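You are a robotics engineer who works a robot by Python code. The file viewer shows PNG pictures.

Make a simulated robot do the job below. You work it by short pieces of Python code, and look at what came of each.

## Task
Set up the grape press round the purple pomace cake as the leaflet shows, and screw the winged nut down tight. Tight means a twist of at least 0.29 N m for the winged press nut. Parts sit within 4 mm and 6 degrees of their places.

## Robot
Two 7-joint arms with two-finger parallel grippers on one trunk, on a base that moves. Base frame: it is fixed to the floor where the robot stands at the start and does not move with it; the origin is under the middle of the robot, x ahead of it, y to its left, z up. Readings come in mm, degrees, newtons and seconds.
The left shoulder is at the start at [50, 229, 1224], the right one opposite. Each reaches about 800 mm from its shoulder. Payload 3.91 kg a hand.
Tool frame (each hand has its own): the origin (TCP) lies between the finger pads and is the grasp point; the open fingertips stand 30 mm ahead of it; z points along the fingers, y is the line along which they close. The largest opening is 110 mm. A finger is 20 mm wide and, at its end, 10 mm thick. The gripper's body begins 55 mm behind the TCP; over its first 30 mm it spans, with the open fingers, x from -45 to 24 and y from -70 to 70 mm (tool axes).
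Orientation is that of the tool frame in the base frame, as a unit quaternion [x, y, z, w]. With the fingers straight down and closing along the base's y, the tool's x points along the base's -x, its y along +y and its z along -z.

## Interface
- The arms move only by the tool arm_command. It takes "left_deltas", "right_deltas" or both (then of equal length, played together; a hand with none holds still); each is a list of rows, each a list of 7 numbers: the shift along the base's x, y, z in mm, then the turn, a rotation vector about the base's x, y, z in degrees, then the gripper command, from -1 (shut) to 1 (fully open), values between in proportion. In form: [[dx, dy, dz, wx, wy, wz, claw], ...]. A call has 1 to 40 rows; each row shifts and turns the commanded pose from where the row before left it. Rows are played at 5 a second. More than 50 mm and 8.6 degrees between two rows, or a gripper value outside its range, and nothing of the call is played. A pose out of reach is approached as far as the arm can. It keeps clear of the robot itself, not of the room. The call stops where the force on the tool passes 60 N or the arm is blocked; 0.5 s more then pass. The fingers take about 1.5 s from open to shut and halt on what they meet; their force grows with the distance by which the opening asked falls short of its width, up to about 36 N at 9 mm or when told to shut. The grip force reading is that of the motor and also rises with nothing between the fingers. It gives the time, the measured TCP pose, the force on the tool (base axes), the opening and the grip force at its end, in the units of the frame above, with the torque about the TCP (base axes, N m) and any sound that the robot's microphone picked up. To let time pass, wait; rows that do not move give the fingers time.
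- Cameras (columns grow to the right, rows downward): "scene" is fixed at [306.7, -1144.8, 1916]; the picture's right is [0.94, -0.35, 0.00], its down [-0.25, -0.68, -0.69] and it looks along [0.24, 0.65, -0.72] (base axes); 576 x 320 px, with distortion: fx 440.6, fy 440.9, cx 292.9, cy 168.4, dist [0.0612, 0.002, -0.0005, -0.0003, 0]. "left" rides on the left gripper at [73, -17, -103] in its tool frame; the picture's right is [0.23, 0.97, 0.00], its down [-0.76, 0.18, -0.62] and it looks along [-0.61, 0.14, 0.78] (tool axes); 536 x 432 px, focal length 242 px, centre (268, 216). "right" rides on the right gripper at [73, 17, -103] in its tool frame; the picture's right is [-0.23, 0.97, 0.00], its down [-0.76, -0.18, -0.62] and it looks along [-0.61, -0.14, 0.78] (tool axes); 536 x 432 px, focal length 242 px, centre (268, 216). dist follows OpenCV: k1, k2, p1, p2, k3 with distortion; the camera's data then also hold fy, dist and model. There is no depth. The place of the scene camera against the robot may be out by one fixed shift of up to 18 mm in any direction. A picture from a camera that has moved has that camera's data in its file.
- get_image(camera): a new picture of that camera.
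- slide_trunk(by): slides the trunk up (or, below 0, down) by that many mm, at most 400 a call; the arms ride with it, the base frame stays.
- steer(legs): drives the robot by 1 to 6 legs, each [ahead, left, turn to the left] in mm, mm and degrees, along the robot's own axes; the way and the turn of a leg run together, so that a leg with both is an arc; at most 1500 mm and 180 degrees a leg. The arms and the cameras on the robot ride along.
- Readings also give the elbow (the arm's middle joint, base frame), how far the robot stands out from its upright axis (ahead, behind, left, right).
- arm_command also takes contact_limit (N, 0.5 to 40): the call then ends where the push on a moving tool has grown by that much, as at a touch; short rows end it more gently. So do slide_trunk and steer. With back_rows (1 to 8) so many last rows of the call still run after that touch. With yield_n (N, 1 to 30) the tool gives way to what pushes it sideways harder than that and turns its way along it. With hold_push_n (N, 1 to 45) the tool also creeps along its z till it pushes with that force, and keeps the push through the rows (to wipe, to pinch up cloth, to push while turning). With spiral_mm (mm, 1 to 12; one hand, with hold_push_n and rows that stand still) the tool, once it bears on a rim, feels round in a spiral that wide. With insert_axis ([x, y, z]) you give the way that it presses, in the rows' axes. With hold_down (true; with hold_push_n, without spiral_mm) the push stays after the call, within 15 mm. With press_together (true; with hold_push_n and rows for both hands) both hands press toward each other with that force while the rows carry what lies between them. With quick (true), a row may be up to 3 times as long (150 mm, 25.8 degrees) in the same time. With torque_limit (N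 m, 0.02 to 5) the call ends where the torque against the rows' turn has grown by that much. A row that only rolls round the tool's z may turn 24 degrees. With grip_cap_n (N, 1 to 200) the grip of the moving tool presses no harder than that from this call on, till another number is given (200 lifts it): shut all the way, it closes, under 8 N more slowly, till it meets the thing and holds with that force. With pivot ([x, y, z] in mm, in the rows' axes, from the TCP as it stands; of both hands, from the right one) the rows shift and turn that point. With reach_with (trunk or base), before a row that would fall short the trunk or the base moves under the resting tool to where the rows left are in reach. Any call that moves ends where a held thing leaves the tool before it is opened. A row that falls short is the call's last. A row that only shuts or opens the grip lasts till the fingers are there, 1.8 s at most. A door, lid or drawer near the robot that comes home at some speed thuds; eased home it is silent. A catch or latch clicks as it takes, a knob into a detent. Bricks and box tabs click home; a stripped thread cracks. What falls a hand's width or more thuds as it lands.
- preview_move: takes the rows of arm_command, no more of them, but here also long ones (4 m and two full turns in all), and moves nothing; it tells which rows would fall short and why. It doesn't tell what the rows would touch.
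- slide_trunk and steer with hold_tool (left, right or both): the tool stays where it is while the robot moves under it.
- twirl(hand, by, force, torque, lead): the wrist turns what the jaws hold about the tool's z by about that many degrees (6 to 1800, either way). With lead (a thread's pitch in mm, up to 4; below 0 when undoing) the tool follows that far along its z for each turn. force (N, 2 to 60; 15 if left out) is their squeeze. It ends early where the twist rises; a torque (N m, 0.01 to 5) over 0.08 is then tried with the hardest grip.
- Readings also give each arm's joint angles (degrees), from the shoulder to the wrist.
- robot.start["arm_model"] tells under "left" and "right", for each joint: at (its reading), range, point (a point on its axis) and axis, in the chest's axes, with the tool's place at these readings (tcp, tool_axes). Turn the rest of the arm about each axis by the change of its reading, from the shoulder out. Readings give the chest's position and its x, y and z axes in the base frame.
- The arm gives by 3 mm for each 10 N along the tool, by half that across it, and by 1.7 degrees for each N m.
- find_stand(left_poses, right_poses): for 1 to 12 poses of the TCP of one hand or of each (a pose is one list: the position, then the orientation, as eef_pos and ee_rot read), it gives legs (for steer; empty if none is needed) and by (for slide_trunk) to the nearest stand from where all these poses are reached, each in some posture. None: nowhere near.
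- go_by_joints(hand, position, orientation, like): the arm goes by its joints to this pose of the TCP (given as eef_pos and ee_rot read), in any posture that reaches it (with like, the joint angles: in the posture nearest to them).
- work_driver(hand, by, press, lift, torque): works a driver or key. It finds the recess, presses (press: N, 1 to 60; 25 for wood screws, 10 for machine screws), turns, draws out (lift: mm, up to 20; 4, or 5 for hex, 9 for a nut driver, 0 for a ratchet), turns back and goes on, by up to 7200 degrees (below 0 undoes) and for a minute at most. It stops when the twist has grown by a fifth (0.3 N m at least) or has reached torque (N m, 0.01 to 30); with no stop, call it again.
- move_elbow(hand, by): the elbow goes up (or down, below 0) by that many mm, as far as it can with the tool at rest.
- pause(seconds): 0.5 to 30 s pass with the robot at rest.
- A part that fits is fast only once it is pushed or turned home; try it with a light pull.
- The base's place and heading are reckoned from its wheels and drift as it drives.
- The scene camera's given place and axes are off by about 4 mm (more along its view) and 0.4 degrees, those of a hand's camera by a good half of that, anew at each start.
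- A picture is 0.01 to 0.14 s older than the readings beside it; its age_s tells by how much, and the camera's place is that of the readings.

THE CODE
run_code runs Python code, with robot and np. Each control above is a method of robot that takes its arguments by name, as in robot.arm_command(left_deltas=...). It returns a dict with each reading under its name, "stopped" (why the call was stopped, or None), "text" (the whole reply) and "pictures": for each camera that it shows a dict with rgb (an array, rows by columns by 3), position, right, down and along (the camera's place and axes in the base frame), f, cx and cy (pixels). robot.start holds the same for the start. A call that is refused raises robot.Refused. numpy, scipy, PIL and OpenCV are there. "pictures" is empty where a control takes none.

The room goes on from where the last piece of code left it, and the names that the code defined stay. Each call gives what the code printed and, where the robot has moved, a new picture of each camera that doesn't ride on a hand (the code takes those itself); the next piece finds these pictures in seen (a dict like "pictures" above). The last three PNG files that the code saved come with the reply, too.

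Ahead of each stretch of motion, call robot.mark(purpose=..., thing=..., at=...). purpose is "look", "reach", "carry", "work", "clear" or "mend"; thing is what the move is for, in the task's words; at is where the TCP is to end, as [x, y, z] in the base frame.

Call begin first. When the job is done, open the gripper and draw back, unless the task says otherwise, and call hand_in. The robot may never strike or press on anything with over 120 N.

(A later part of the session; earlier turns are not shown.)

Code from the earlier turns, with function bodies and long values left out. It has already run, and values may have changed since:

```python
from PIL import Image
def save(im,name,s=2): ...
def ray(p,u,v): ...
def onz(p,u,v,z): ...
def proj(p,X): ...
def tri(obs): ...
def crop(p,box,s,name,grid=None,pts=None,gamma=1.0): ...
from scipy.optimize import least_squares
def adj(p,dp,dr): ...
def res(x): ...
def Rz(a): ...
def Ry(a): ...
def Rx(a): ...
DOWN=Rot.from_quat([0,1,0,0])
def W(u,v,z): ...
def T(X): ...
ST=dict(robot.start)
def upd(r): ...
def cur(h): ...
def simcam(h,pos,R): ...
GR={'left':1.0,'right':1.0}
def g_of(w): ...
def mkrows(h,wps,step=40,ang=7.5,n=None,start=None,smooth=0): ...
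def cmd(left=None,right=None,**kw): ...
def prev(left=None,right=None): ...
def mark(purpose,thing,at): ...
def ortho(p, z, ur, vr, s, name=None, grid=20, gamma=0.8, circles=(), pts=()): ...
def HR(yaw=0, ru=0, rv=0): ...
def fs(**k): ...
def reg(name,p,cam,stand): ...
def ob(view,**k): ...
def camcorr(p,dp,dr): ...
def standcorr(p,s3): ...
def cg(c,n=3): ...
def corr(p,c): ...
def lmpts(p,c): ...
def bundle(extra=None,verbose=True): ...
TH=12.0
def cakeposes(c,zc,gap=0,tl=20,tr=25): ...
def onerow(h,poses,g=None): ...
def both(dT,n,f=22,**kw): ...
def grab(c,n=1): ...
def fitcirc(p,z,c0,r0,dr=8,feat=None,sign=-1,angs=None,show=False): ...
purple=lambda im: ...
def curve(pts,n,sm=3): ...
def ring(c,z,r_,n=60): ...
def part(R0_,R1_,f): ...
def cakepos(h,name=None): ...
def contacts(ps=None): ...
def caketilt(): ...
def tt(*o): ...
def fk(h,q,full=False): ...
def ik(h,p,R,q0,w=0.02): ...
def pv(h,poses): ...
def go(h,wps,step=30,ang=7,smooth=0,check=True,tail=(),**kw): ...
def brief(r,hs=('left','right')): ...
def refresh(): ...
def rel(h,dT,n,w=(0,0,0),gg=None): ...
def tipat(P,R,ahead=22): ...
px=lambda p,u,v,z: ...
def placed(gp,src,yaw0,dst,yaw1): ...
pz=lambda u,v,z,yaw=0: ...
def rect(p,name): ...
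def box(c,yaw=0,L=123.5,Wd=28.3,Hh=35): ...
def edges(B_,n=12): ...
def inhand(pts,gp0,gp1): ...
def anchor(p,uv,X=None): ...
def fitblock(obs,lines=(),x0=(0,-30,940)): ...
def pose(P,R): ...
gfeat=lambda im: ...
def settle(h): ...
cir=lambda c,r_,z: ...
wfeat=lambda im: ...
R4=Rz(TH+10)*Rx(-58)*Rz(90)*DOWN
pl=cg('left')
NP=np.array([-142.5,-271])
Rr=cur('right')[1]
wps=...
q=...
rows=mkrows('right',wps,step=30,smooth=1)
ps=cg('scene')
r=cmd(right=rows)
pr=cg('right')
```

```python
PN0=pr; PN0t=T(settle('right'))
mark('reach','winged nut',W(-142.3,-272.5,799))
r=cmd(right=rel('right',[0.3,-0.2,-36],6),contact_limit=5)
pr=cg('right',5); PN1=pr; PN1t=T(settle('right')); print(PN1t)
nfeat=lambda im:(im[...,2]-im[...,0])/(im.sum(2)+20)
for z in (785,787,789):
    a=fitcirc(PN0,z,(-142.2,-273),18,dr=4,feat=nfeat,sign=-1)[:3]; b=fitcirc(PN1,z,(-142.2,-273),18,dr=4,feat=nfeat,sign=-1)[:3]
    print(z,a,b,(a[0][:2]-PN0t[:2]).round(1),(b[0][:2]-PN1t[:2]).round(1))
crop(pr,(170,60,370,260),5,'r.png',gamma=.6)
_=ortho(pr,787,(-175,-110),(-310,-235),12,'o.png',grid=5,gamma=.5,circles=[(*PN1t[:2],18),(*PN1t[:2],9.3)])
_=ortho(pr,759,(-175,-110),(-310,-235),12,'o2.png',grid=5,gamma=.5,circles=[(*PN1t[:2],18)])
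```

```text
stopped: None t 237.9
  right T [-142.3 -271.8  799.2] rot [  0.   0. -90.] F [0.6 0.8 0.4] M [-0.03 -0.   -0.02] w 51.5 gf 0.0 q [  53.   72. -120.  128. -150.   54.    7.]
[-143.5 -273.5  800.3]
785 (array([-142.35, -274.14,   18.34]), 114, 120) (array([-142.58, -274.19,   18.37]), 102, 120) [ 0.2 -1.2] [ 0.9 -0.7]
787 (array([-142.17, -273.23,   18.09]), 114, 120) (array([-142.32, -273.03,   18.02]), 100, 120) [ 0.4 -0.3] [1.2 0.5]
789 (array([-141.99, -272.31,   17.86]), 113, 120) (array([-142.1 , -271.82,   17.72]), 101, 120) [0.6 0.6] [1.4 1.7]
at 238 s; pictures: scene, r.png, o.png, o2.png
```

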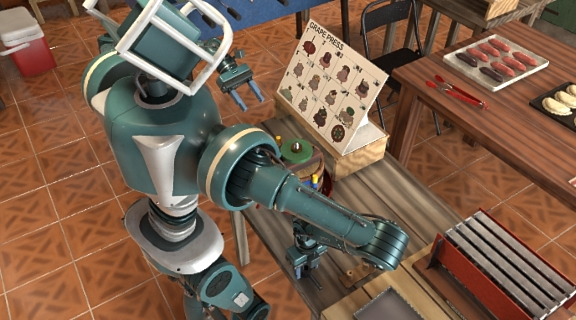

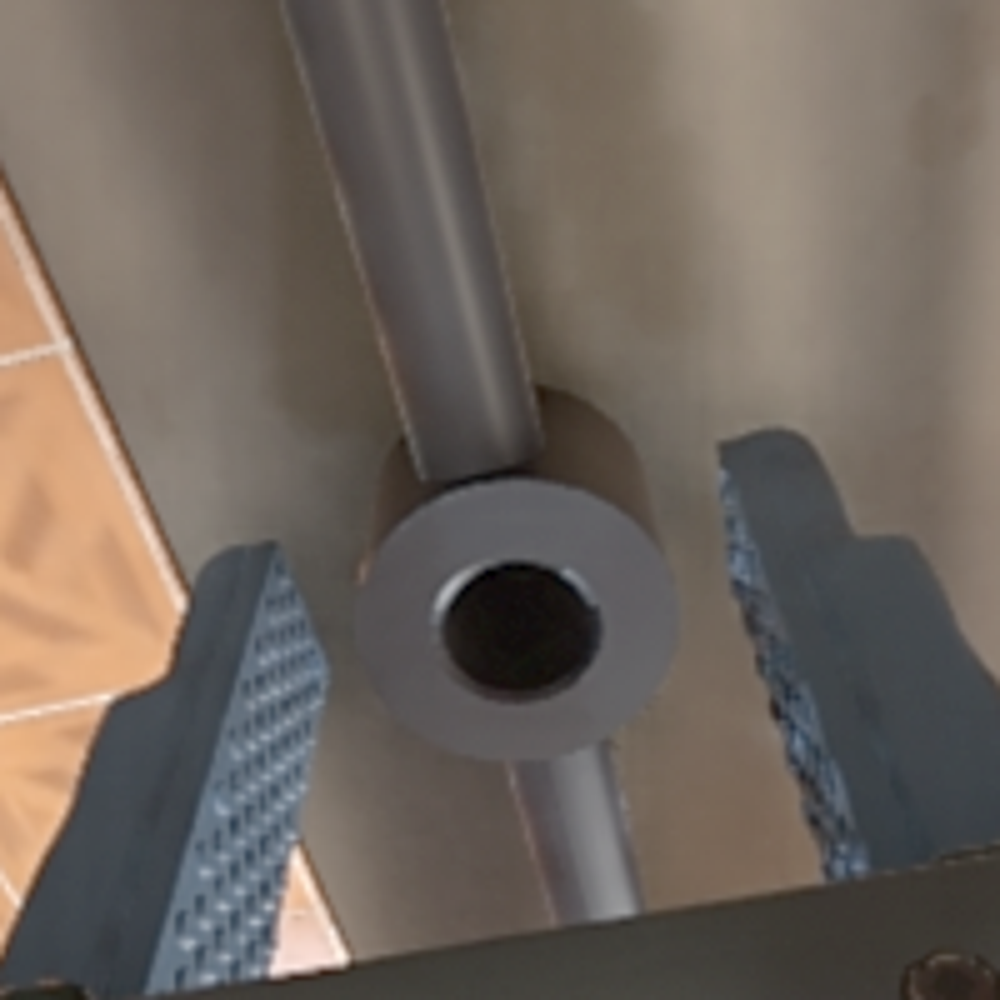

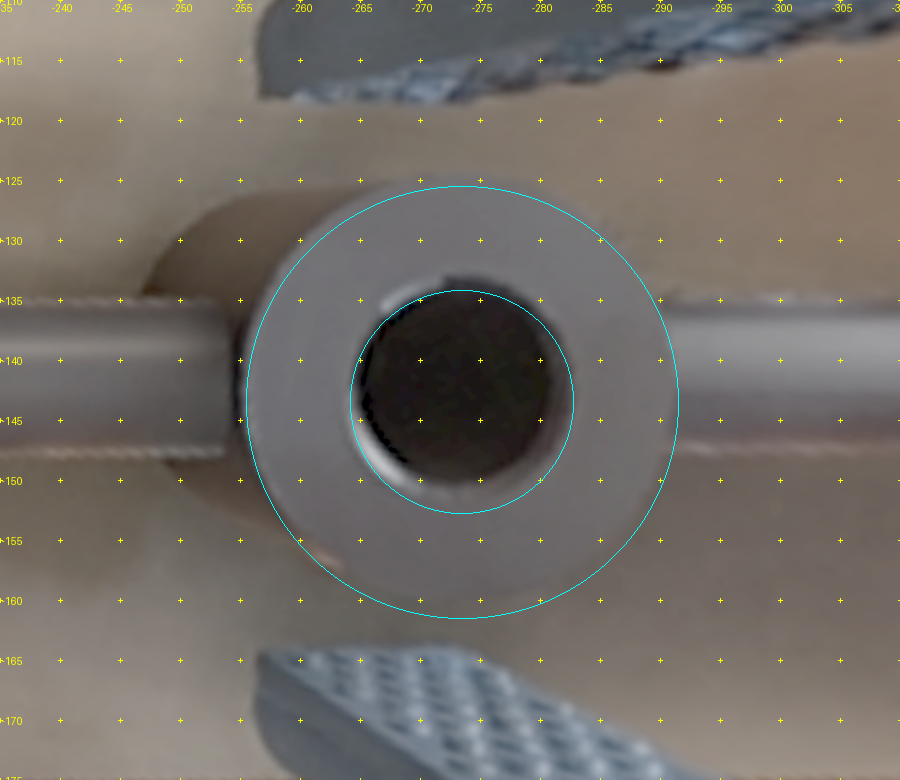

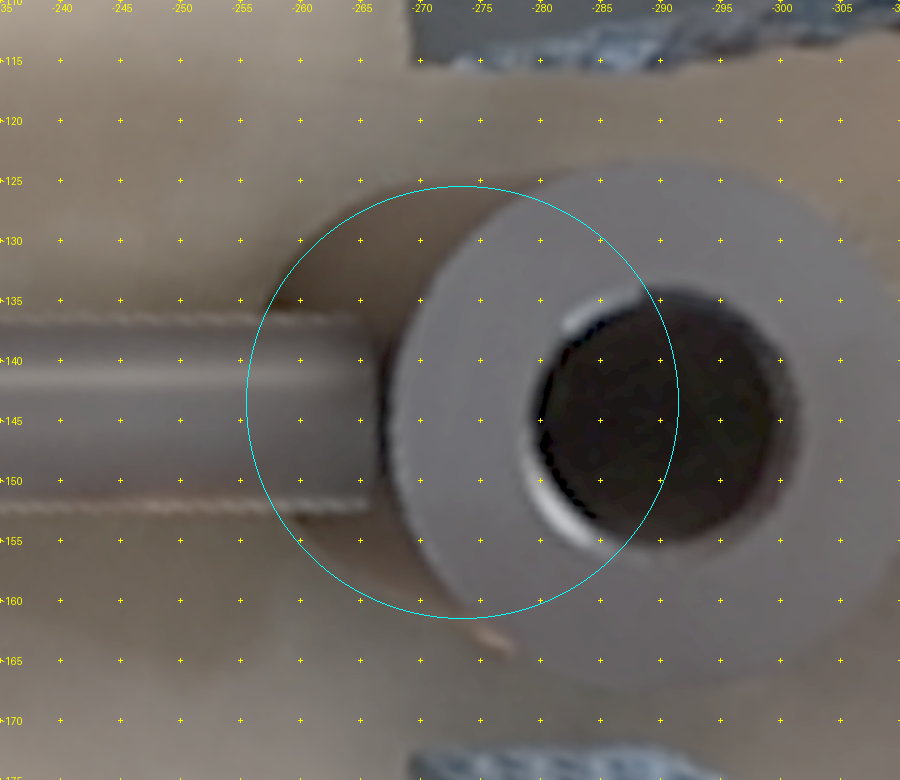

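```python
r=cmd(right=[[0,0,0,0,0,0,-1.]]*2,grip_cap_n=200)
PN2=cg('right',5); PN2t=T(settle('right')); print(fitcirc(PN2,786.5,(-142.2,-273),18,dr=4,feat=nfeat,sign=-1)[:3],PN2t)
assert 33<r['right_grip_width']<37
mark('carry','winged nut',W(0,0,1035))
r=go('right',[(W(-141.5,-271,828),HR(-90),-1,2),(W(-100,-232,930),HR(-62),-1),(W(-45,-125,1062),HR(5),-1),(W(-4,-12,1065),HR(65),-1),(W(0,0,1053),HR(75),-1,2)],step=28,ang=8,smooth=2,tail=[-1])
print(r['text'])
pl=cg('left'); pr=cg('right',5); print(T(settle('right')))
crop(pr,(150,40,390,260),4,'r.png',gamma=.7); crop(pl,(180,0,360,130),6,'l.png',gamma=.8)
```

```text
stopped: None t 238.8
  right T [-142.1 -271.7  799.2] rot [  0.   0. -90.] F [ 0.   0.  -0.6] M [-0.   -0.02  0.  ] w 35.6 gf 35.9 q [  53.   72. -120.  128. -150.   54.    7.]
  extra {'left_mean force': [0.16, 0.06, -0.06], 'right_mean force': [0.03, 0.1, 0.25]}
(array([-142.91, -273.5 ,   18.2 ]), 67, 120) [-143.4 -273.5  800.4]
stopped: None t 244.3
  right T [  -1.7   -0.9 1054. ] rot [ 0.1 -0.  75.3] F [-0.  -0.1 -2.4] M [-0.02  0.02  0.03] w 35.6 gf 36.2 q [  93.   29.  -96.  110.  -89.   84. -158.]
  elbow [  16. -298. 1272.] chest z 1260.2
clock: 244.3
left_eef_pos: [563.2, -31.0, 1052.8]
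left_ee_rot: [0.727, -0.489, 0.399, 0.27]
left_contact_force: [-0.7, 0.7, 0.3]
left_wrist_torque: [0.01, -0.01, 0.02]
left_grip_width: 59.2
left_grip_force: 0.2
left_joint angles: [61.1, 62.4, -73.2, 105.9, -50.7, 56.8, -73.3]
left_elbow: [207.6, 174.6, 1186.5]
right_eef_pos: [649.6, -230.2, 1054.0]
right_ee_rot: [-0.69, 0.723, 0.001, 0.0]
right_contact_force: [0.0, -0.1, -2.4]
right_wrist_torque: [-0.02, 0.02, 0.03]
right_grip_width: 35.6
right_grip_force: 36.2
right_joint angles: [93.3, 28.6, -96.4, 110.5, -89.0, 84.3, -157.7]
right_elbow: [728.4, -517.5, 1272.1]
right joints allow a turn about the tool's z of: [330.0, -10.0]
trunk travel left (down, up): [-479.0, 24.0]
robot x, y, heading: [268.6, -355.6, 28.2]
stands out: [477.0, 295.0, 562.0, 418.0]
chest position: [270.4, -354.7, 1260.2]
chest axes: [[0.8834, 0.4687, -0.0001], [-0.4687, 0.8834, 0.0], [0.0001, 0.0, 1.0]]
stops so far: 1
[  -2.6    0.  1054.6]
at 244 s; pictures: scene, r.png, l.png
```

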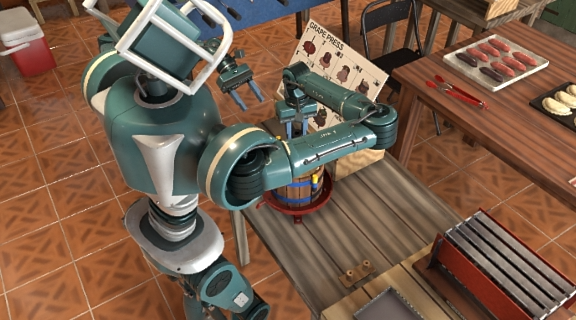

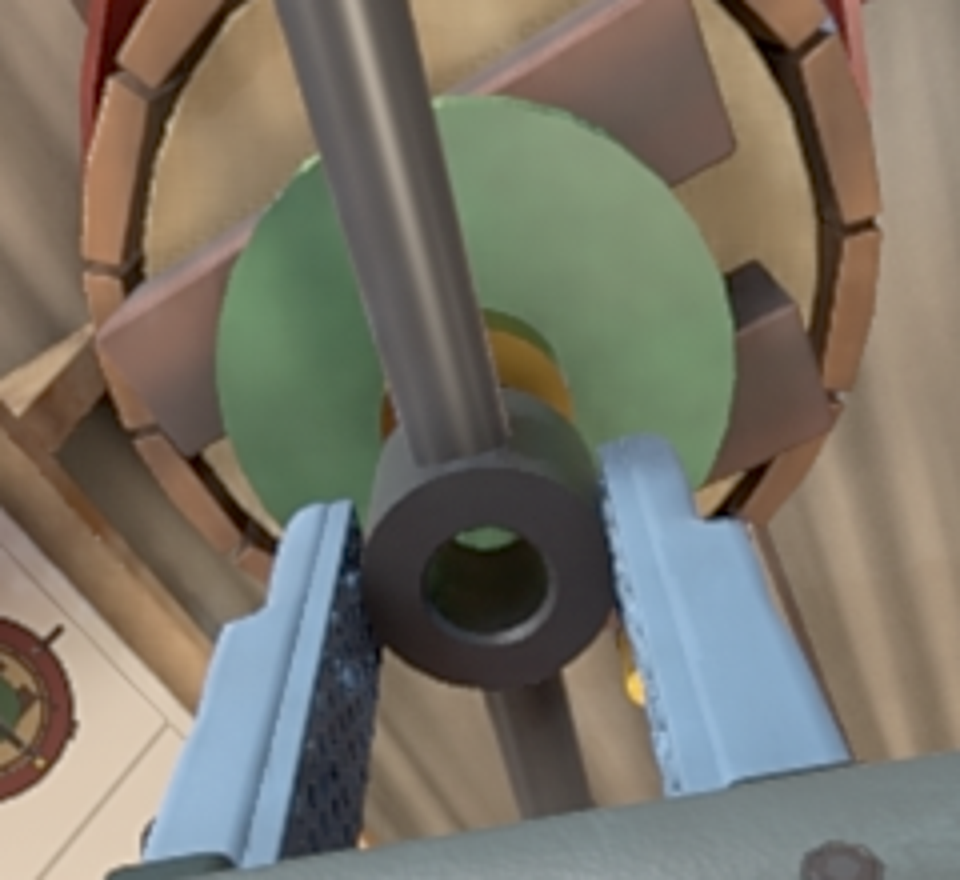

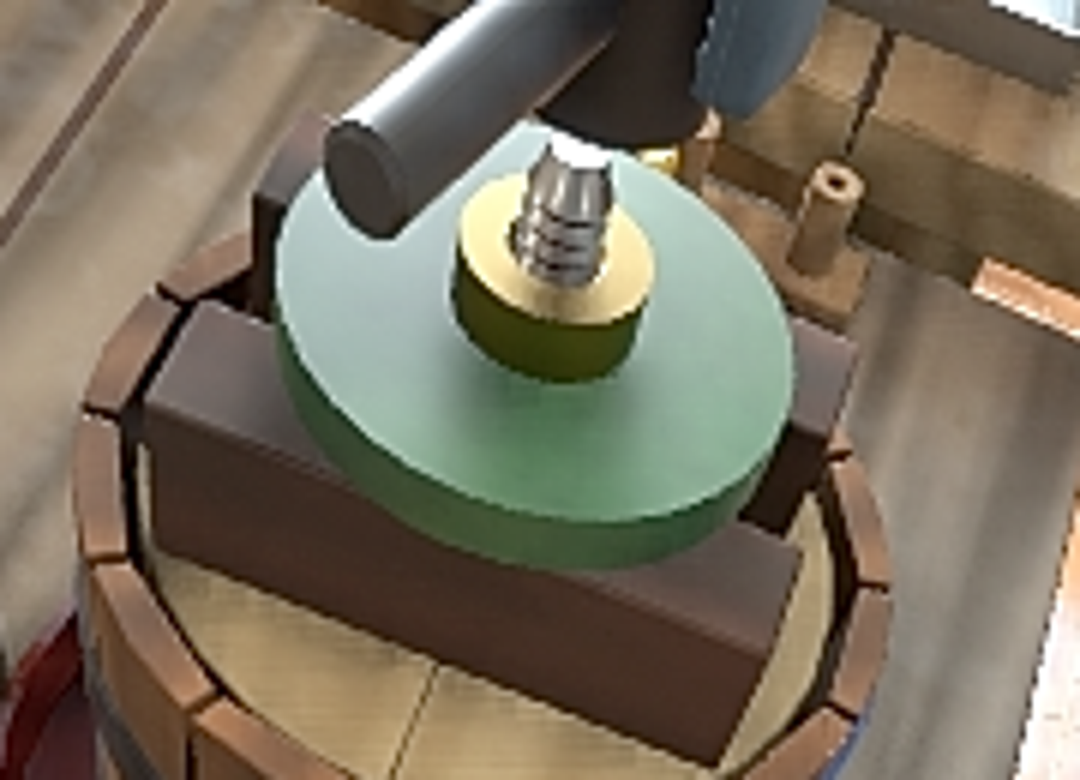

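```python
def nutmeas(p,tc,zn=None):
    zn=tc[2]-13.9 if zn is None else zn
    a=fitcirc(p,971.7,(0,0),50,dr=5,feat=gfeat,sign=-1)[:3]
    print('plate',a,'tcp',tc,'d',(a[0][:2]-tc[:2]).round(1))
    return a[0]
tc=T(settle('right')); a=nutmeas(pr,tc)
for z in (969.7,973.7): print(z,fitcirc(pr,z,(0,0),50,dr=5,feat=gfeat,sign=-1)[:3])
_=ortho(pr,tc[2]-13.9,(-30,30),(-30,30),14,'o.png',grid=5,gamma=.5,circles=[(*tc[:2],18.1),(*tc[:2],9.3)])
_=ortho(pr,971.7,(-70,70),(-70,70),6,'o2.png',grid=10,gamma=.7,circles=[tuple(a),(*a[:2],18)])
cir=lambda c,r_,z:np.array([W(c[0]+r_*np.cos(a),c[1]+r_*np.sin(a),z) for a in np.radians(np.arange(0,360,15))])
crop(pl,(240,0,320,70),12,'l.png',gamma=.7,pts=proj(pl,np.r_[cir((0,0),18,983.5),cir((0,0),18,971.7),cir((0,0),18,1013.5)]))
```

```text
plate (array([-1.47,  0.19, 49.86]), 65, 120) tcp [  -2.6    0.  1054.6] d [1.1 0.2]
969.7 (array([-0.9 ,  1.13, 50.37]), 66, 120)
973.7 (array([-1.68, -0.28, 49.27]), 66, 120)
at 244 s; pictures: o.png, o2.png, l.png
```

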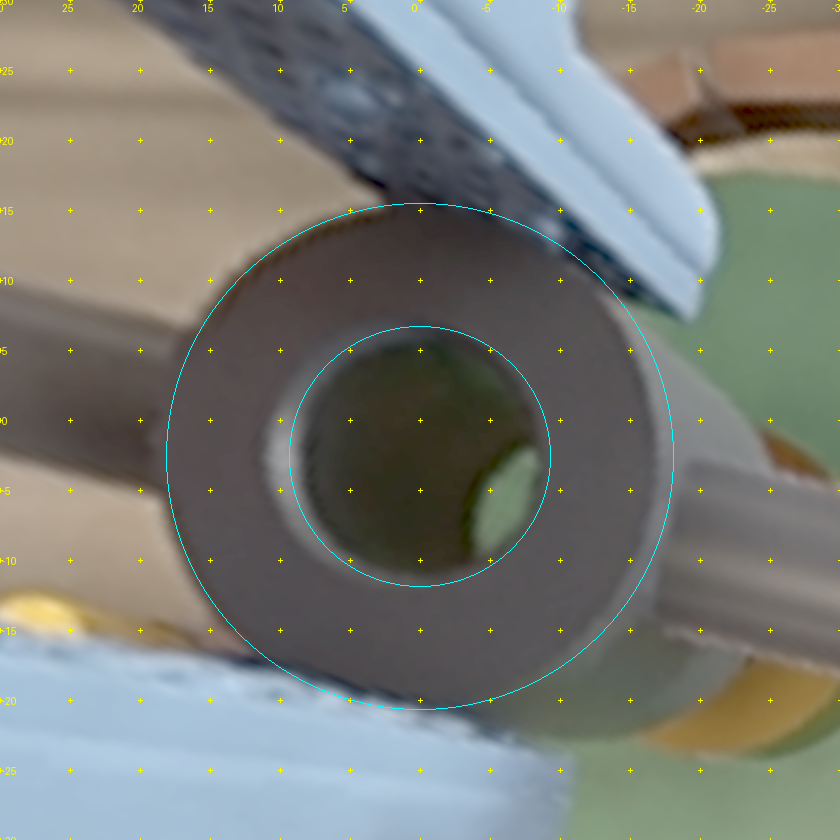

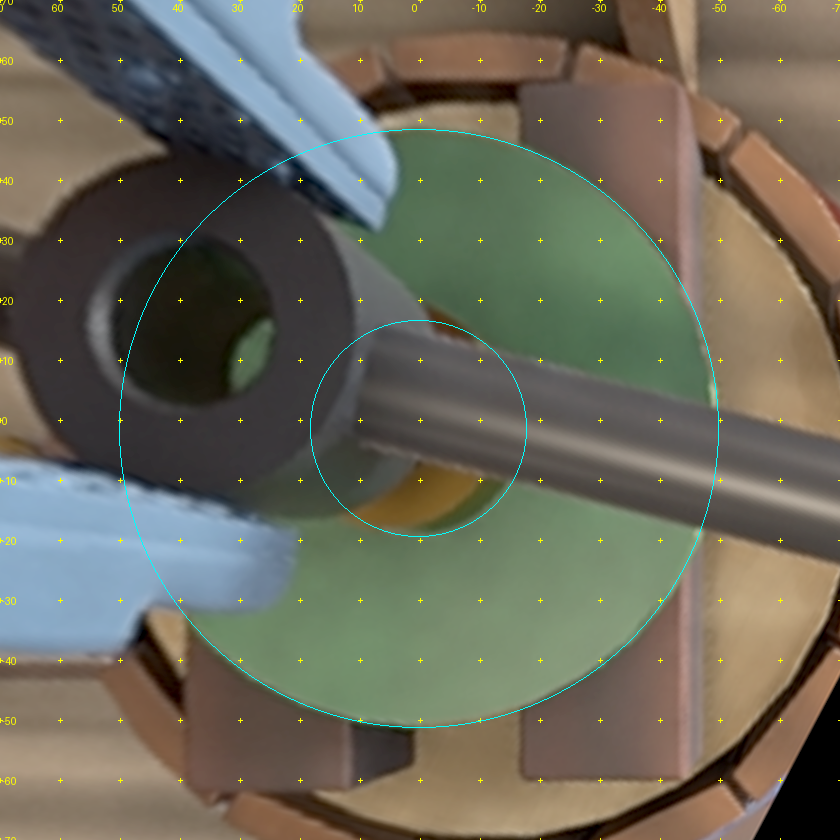

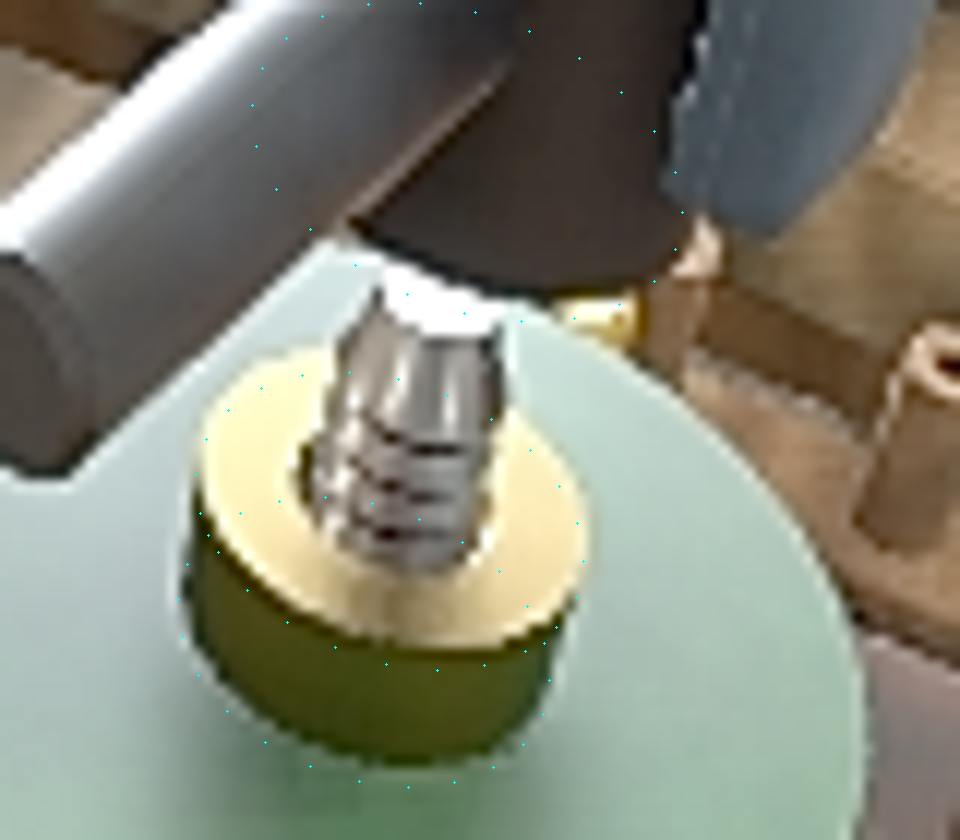

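```python
r=cmd(right=rel('right',[1.4,-0.3,-7],2)+rel('right',[0,0,-20],10),contact_limit=6)
pl=cg('left'); pr=cg('right',5); tc=T(settle('right')); a=nutmeas(pr,tc)
crop(pr,(150,40,390,260),4,'r.png',gamma=.6); crop(pl,(240,0,320,70),12,'l.png',gamma=.7)
```

```text
stopped: stopped in row 8 (right hand): the force on the tool changed by as much as was asked; the commanded pose now lies on the row's line, as far along as the tool got t 246.3
  right T [  -0.5   -1.2 1041.8] rot [-0.1  0.1 75.4] F [ 1.1  0.4 -2.8] M [-0.05  0.04 -0.01] w 35.6 gf 36.3 q [  92.   28.  -97.  110.  -91.   83. -158.]
  extra {'stopped in row 8 (right hand)': "the force on the tool changed by as much as was asked; the commanded pose now lies on the row's line, as far along as the tool got"}
plate (array([ 0.52,  1.77, 50.09]), 64, 120) tcp [  -0.2    0.4 1042.1] d [0.7 1.4]
at 246 s; pictures: scene, r.png, l.png
```

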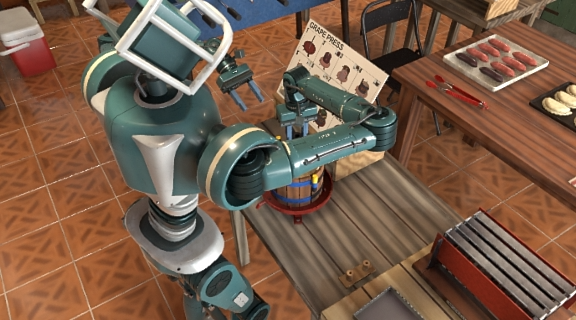

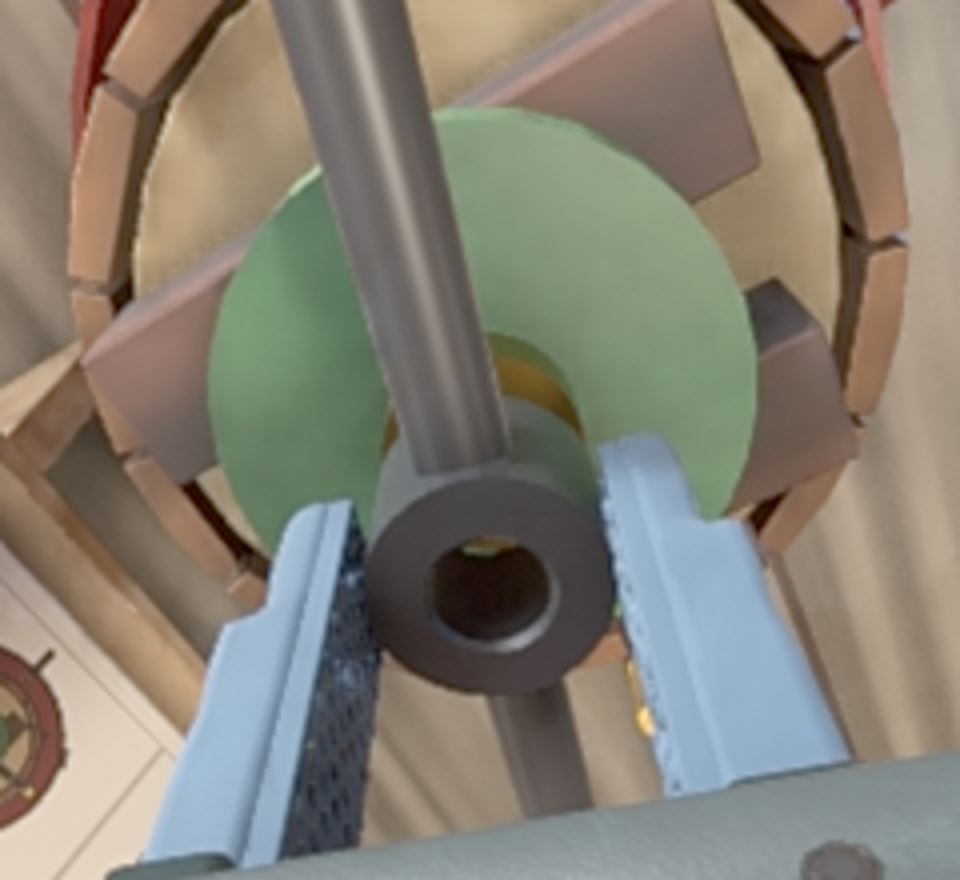

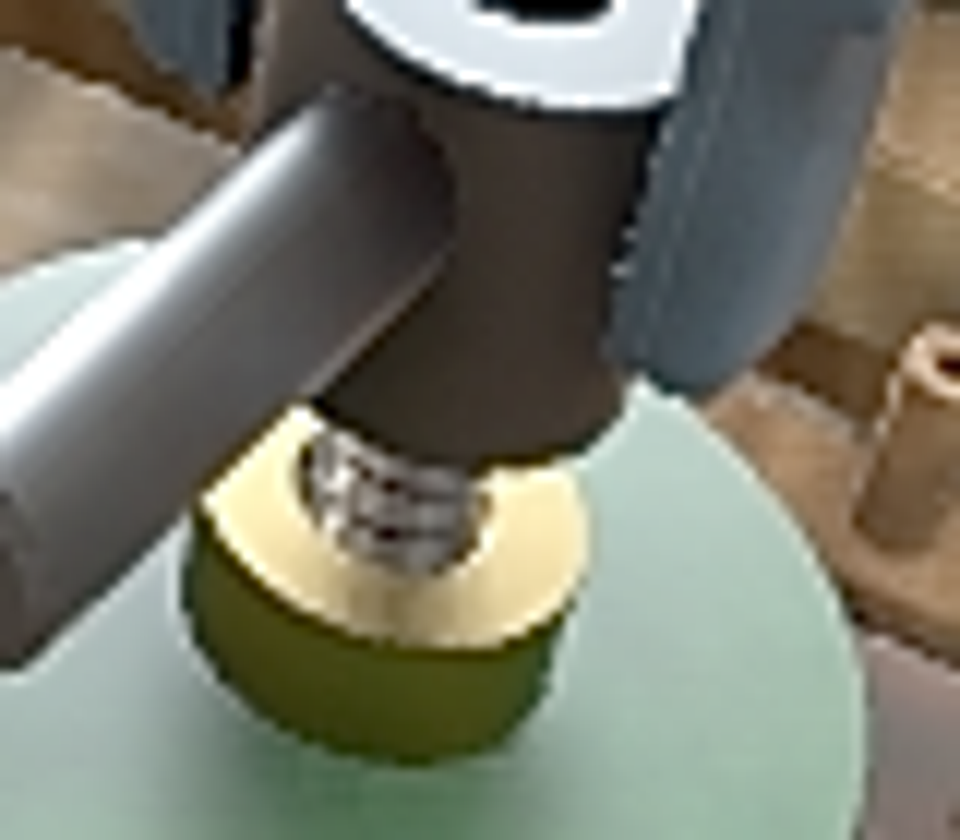

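```python
print(r['text'])
crop(pl,(180,0,360,130),6,'l.png',gamma=.7,grid=10)
def pair(ps,box,s,name,gamma=.5,grid=None):
    ims=[]
    for p in ps:
        crop(p,box,s,'/tmp/_x.bmp',gamma=gamma,grid=grid); ims.append(Image.open('/tmp/_x.bmp').copy())
    im=Image.new('RGB',(sum(i.width for i in ims),ims[0].height)); x=0
    for i in ims: im.paste(i,(x,0)); x+=i.width
    im.save(name)
pair([PN2,pr],(195,0,325,260),4,'r.png',grid=20)
```

```text
clock: 246.3
left_eef_pos: [563.1, -30.9, 1052.8]
left_ee_rot: [0.727, -0.489, 0.399, 0.27]
left_contact_force: [1.4, 0.0, -0.6]
left_wrist_torque: [-0.02, 0.0, 0.03]
left_grip_width: 59.2
left_grip_force: 0.1
left_joint angles: [61.1, 62.4, -73.2, 105.9, -50.7, 56.9, -73.3]
left_elbow: [207.6, 174.6, 1186.5]
right_eef_pos: [650.8, -230.3, 1041.8]
right_ee_rot: [-0.691, 0.723, -0.001, -0.001]
right_contact_force: [1.0, 0.6, -2.8]
right_wrist_torque: [-0.06, 0.03, -0.01]
right_grip_width: 35.6
right_grip_force: 36.3
right_joint angles: [91.9, 28.5, -97.4, 110.2, -90.6, 83.4, -157.8]
right_elbow: [729.6, -516.4, 1264.5]
right joints allow a turn about the tool's z of: [330.0, -10.0]
trunk travel left (down, up): [-480.0, 23.0]
robot x, y, heading: [268.6, -355.6, 28.2]
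stands out: [477.0, 295.0, 562.0, 418.0]
chest position: [270.3, -354.6, 1260.1]
chest axes: [[0.8833, 0.4687, -0.0001], [-0.4687, 0.8833, -0.0001], [0.0, 0.0001, 1.0]]
stops so far: 1
stopped in row 8 (right hand): the force on the tool changed by as much as was asked; the commanded pose now lies on the row's line, as far along as the tool got
at 246 s; pictures: l.png, r.png
```

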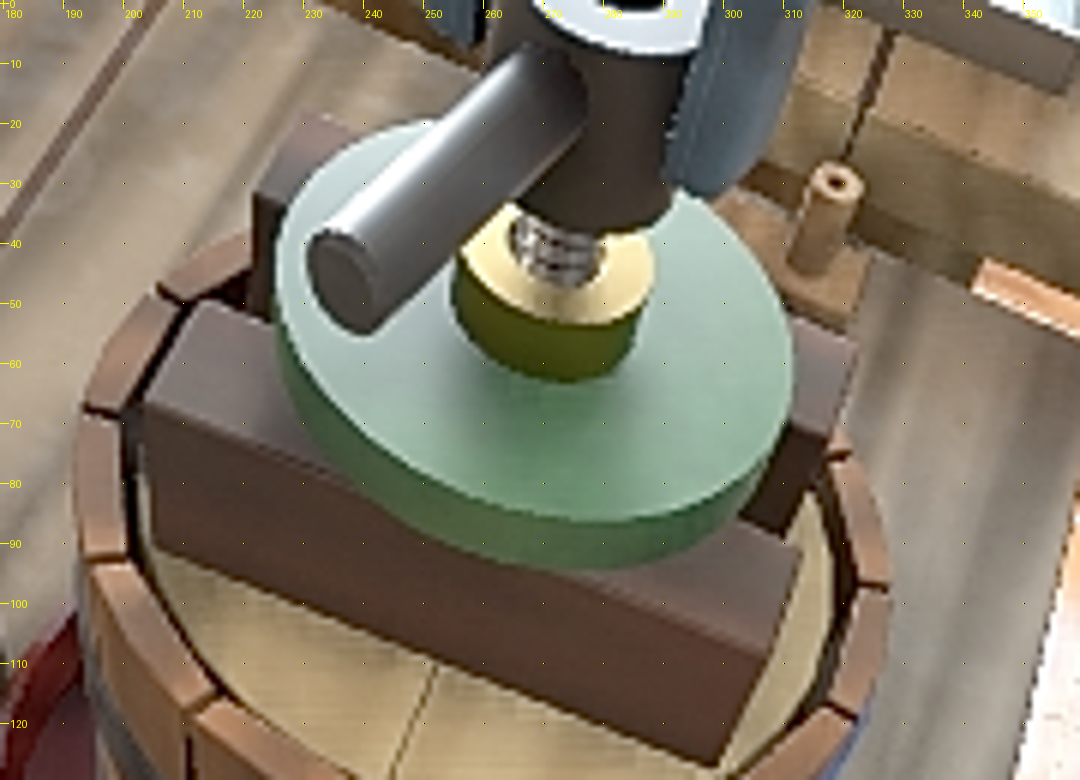

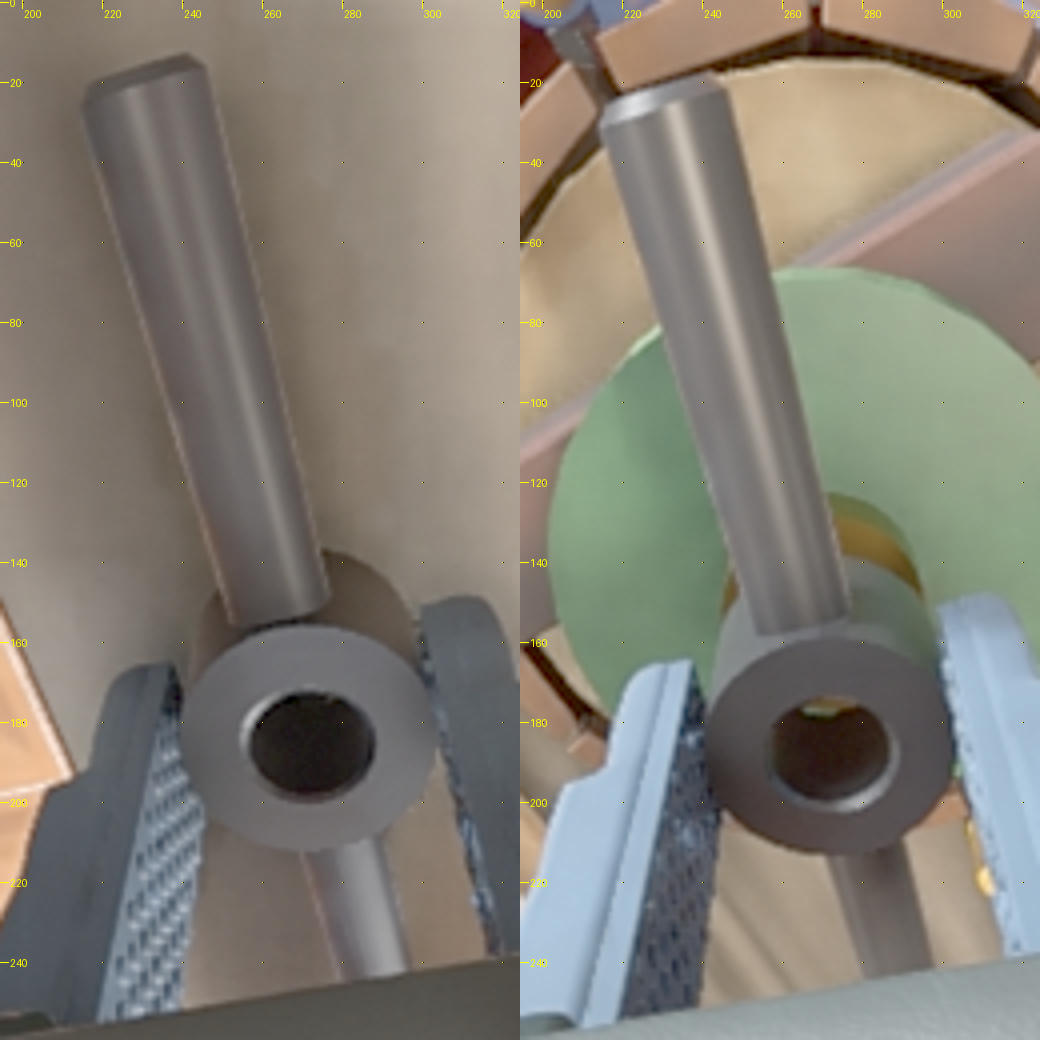

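```python
Rh=cur('right')[1]; ph=settle('right')
def npts(x,P):  # x: dx,dz,theta about tool y ; P nut-frame pts (tool axes, origin hub centre)
    return ph+Rh.apply(Ry(x[2]).apply(np.array(P,float))+np.array([x[0],0,27.7+x[1]]))
F=[(73,0,-6),(18,0,-13.7),(-18,0,-13.7),(18,0,13.7)]
x0=np.array([-0.6,0,0]); q0=proj(pr,npts(x0,F)); print(q0.round(1))
for i,n_ in enumerate(['dx','dz','th']):
    d=np.zeros(3); d[i]=1
    print(n_,(proj(pr,npts(x0+d,F))-q0)[:,1].round(2),(proj(pl,npts(x0+d,[(-73,0,-6),(-18,0,13.7)]))-proj(pl,npts(x0,[(-73,0,-6),(-18,0,13.7)]))).round(2).tolist())
E=npts(x0,[(-73,0,-6),(-18,0,13.7)]); print(proj(pl,E),proj(pl,E+Rz(TH).apply([-1.3,0.3,12.3])))
def res(x):
    a=(proj(pr,npts(x0+x,F))-q0)[:,1]-np.array([4.7,3,1.2,2.5])
    b=(proj(pl,npts(x0+x,[(-73,0,-6),(-18,0,13.7)]))-proj(pl,E+Rz(TH).apply([-1.3,0.3,12.3])))[:,1]-np.array([16.9,14.2])
    return np.r_[a,b]
s_=least_squares(res,np.zeros(3)); print(s_.x,s_.fun.round(2))
```

```text
[[230.2  22.3]
 [263.8 156.5]
 [278.4 210.9]
 [264.2 136.7]]
dx [-3.16 -1.79 -1.29 -1.61] [[0.67, -0.62], [0.52, -0.51]]
dz [ 0.   -0.84 -1.01 -0.61] [[-0.09, 1.14], [-0.19, 1.0]]
th [ 0.36  0.7  -0.02 -0.18] [[-0.17, 1.51], [0.07, 0.19]]
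[[236.69498352  45.50660619]
 [266.31683333  35.69222108]] [[239.27059642  31.43894718]
 [269.94277013  23.47458594]]
[-1.56787128  0.63996758  0.73933468] [ 0.44 -0.27  0.14 -0.54 -0.01 -0.4 ]
at 246 s; pictures: none, as the robot has not moved
```

```python
ECC=np.array([-1.8,0,0])
def turn(deg,step,**kw):
    n=int(np.ceil(abs(deg)/step))
    piv=[float(x) for x in cur('right')[1].apply(ECC)]
    return cmd(right=[[0,0,0,0,0,-deg/n,GR['right']]]*n,pivot=piv,**kw)
mark('work','winged nut',W(0,0,1025))
PLa=pl
r=turn(90,8,hold_push_n=3,torque_limit=0.2)
pl=cg('left'); pr=cg('right',5); tc=T(settle('right')); a=nutmeas(pr,tc)
crop(pr,(150,40,390,260),4,'r.png',gamma=.6); pair([PLa,pl],(245,0,310,70),9,'l.png',gamma=.7,grid=10)
```

```text
stopped: None t 249.2
  right T [  -1.6    0.3 1041.2] rot [  0.    0.1 -15.2] F [ 1.5 -3.8 -1.3] M [-0.01 -0.07  0.07] w 35.6 gf 35.8 q [ 90.  28. -96. 110. -92.  85. -67.]
plate (array([-0.32, -1.14, 49.66]), 71, 120) tcp [  -2.5    0.  1039.8] d [ 2.2 -1.1]
at 249 s; pictures: scene, r.png, l.png
```

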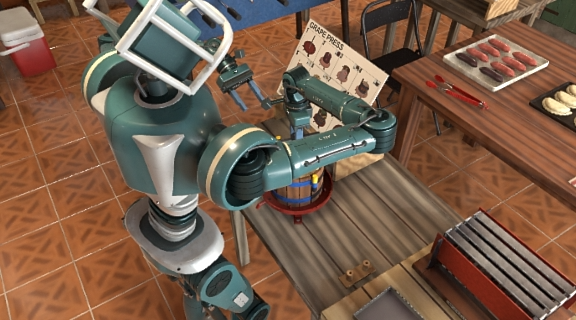

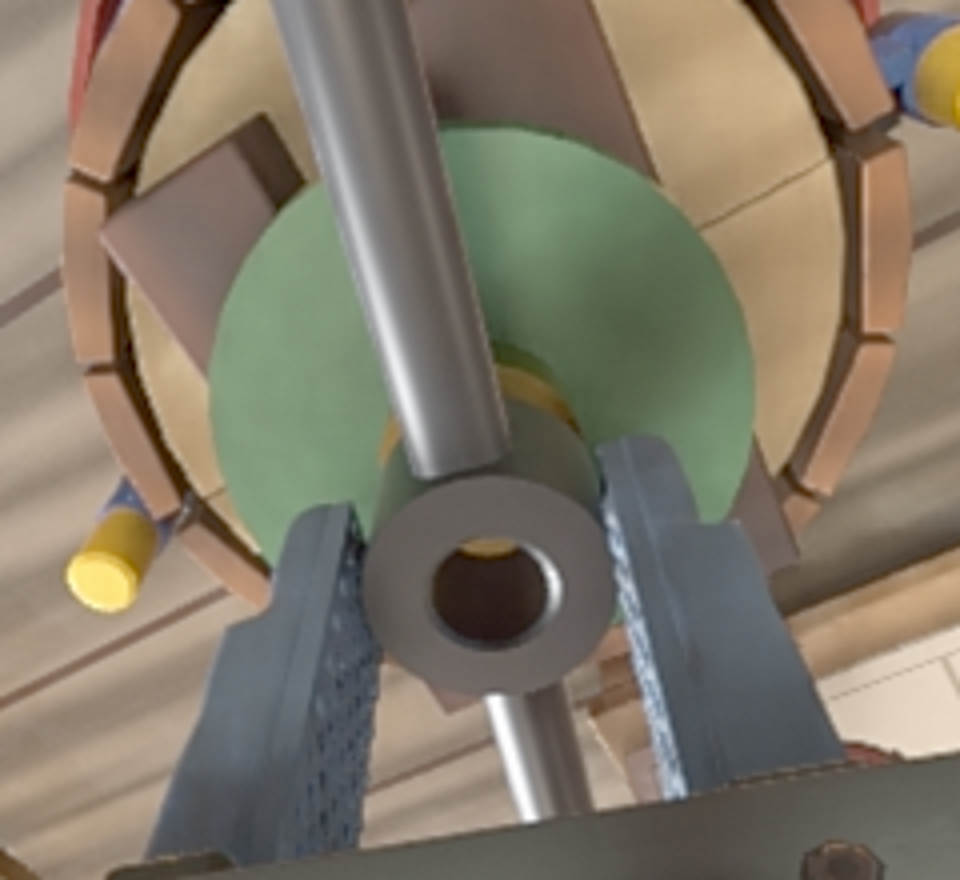

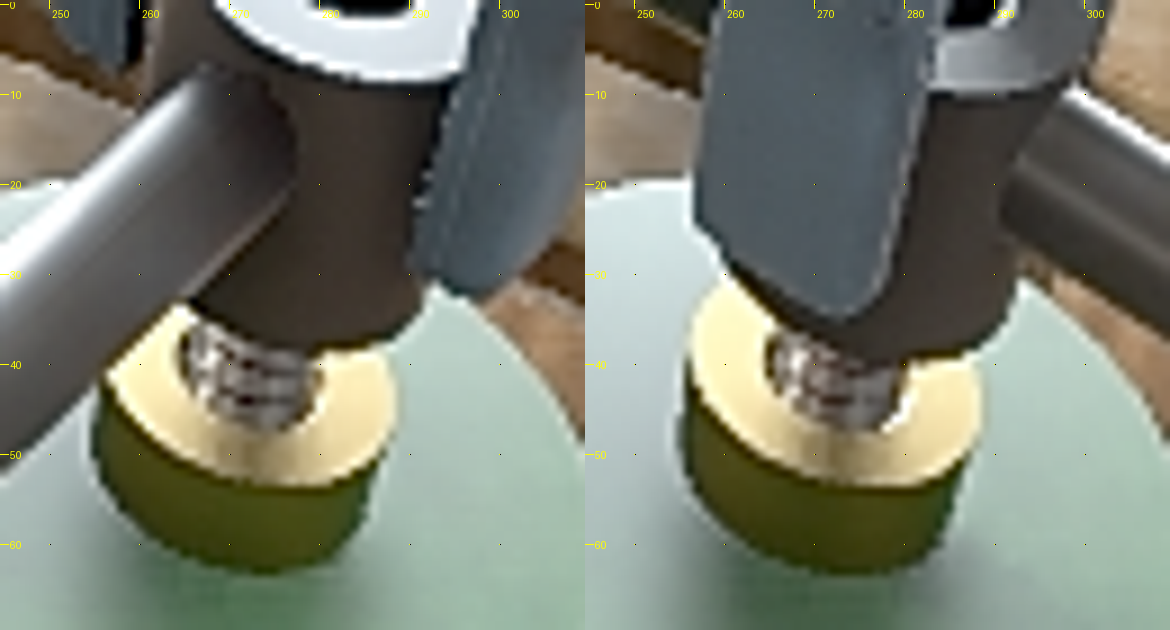

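```python
ECC=np.array([-1.5,0.1,0])
def turn(deg,step,**kw):
    n=int(np.ceil(abs(deg)/step)); R=cur('right')[1]
    if np.linalg.norm(ECC)>0.2: kw['pivot']=[float(x) for x in R.apply(ECC)]
    w=R.apply([0,0,deg/n])
    return cmd(right=[[0,0,0,*map(float,w),GR['right']]]*n,**kw)
PLb=pl
r=turn(232,16,hold_push_n=3,torque_limit=0.2)
print(r["right joints allow a turn about the tool's z of"])
pl=cg('left'); pr=cg('right',5); tc=T(settle('right')); a=nutmeas(pr,tc)
crop(pr,(150,40,390,260),4,'r.png',gamma=.6); pair([PLa,pl],(245,0,310,70),9,'l.png',gamma=.7,grid=10)
```

```text
stopped: None t 252.7
  right T [   0.5    0.5 1038.1] rot [  0.1  -0.1 113.1] F [-1.2 -0.8 -0.7] M [0.   0.01 0.05] w 35.6 gf 36.0 q [ 84.  29. -89. 110. -96.  90. 164.]
[10.0, -330.0]
plate (array([-0.26, -1.84, 49.99]), 58, 120) tcp [   0.5   -2.3 1038.7] d [-0.8  0.5]
at 253 s; pictures: scene, r.png, l.png
```

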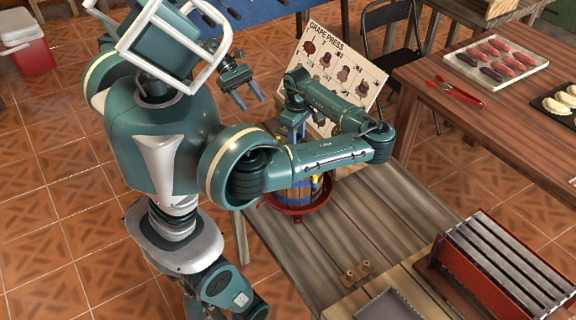

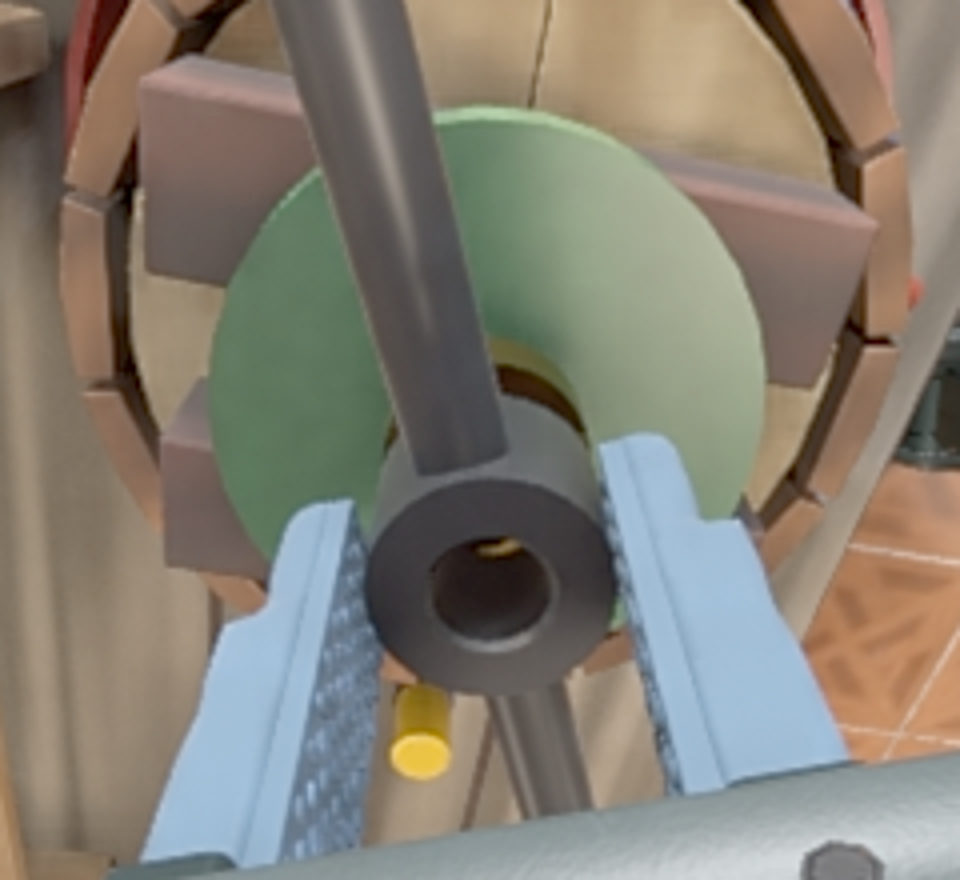

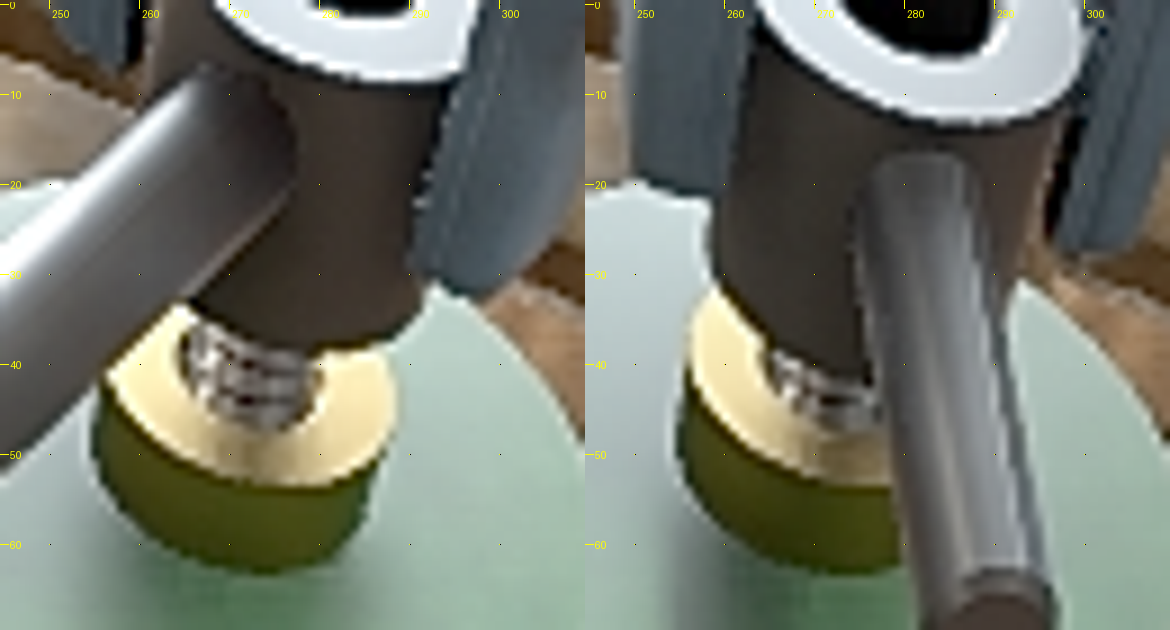

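```python
RO=48.; RC=HR(-225)
orb=lambda az,z:W(RO*np.cos(np.radians(az)),RO*np.sin(np.radians(az)),z)
# wings lie at azimuth 113 and -67; the fingers come down between them and meet the wing at about -45
zo=lambda az:1035+min(0,(az+45))*4/360
mark('work','winged nut',orb(-360,zo(-360)))
r=cmd(right=[[0,0,0,0,0,0,g_of(44)]])
plx=cg('left')
p0=T(cur('right')[0])
wps=[(W(p0[0],p0[1],1061),None,g_of(44),2),(W(27,27,1063),part(cur('right')[1],RC,.6),-1,2),(orb(35,1056),RC,-1,2),(orb(15,1040),RC,-1,1),(orb(0,1035),RC,-1,1)]
wps+=[(orb(az,zo(az)),RC,-1,1) for az in (-15,-28,-38,-48,-60)]+[(orb(az,zo(az)),RC,-1,1) for az in range(-80,-361,-20)]
rows=mkrows('right',wps,step=40,ang=8); print(len(rows)); _=prev(None,rows)
pair([pl,plx],(245,0,310,70),9,'l.png',gamma=.7,grid=10)
```

```text
stopped: None t 253.2
  right T [   0.6    0.6 1038.2] rot [  0.1  -0.1 113. ] F [ 0.2 -0.6 -0.1] M [-0.02  0.01  0.03] w 43.4 gf 0.1 q [ 84.  29. -89. 110. -96.  90. 164.]
  extra {'left_mean force': [-0.2, -0.24, 0.0], 'right_mean force': [-0.06, -0.42, -0.08]}
28
every row is in reach
at 253 s; pictures: scene, l.png
```

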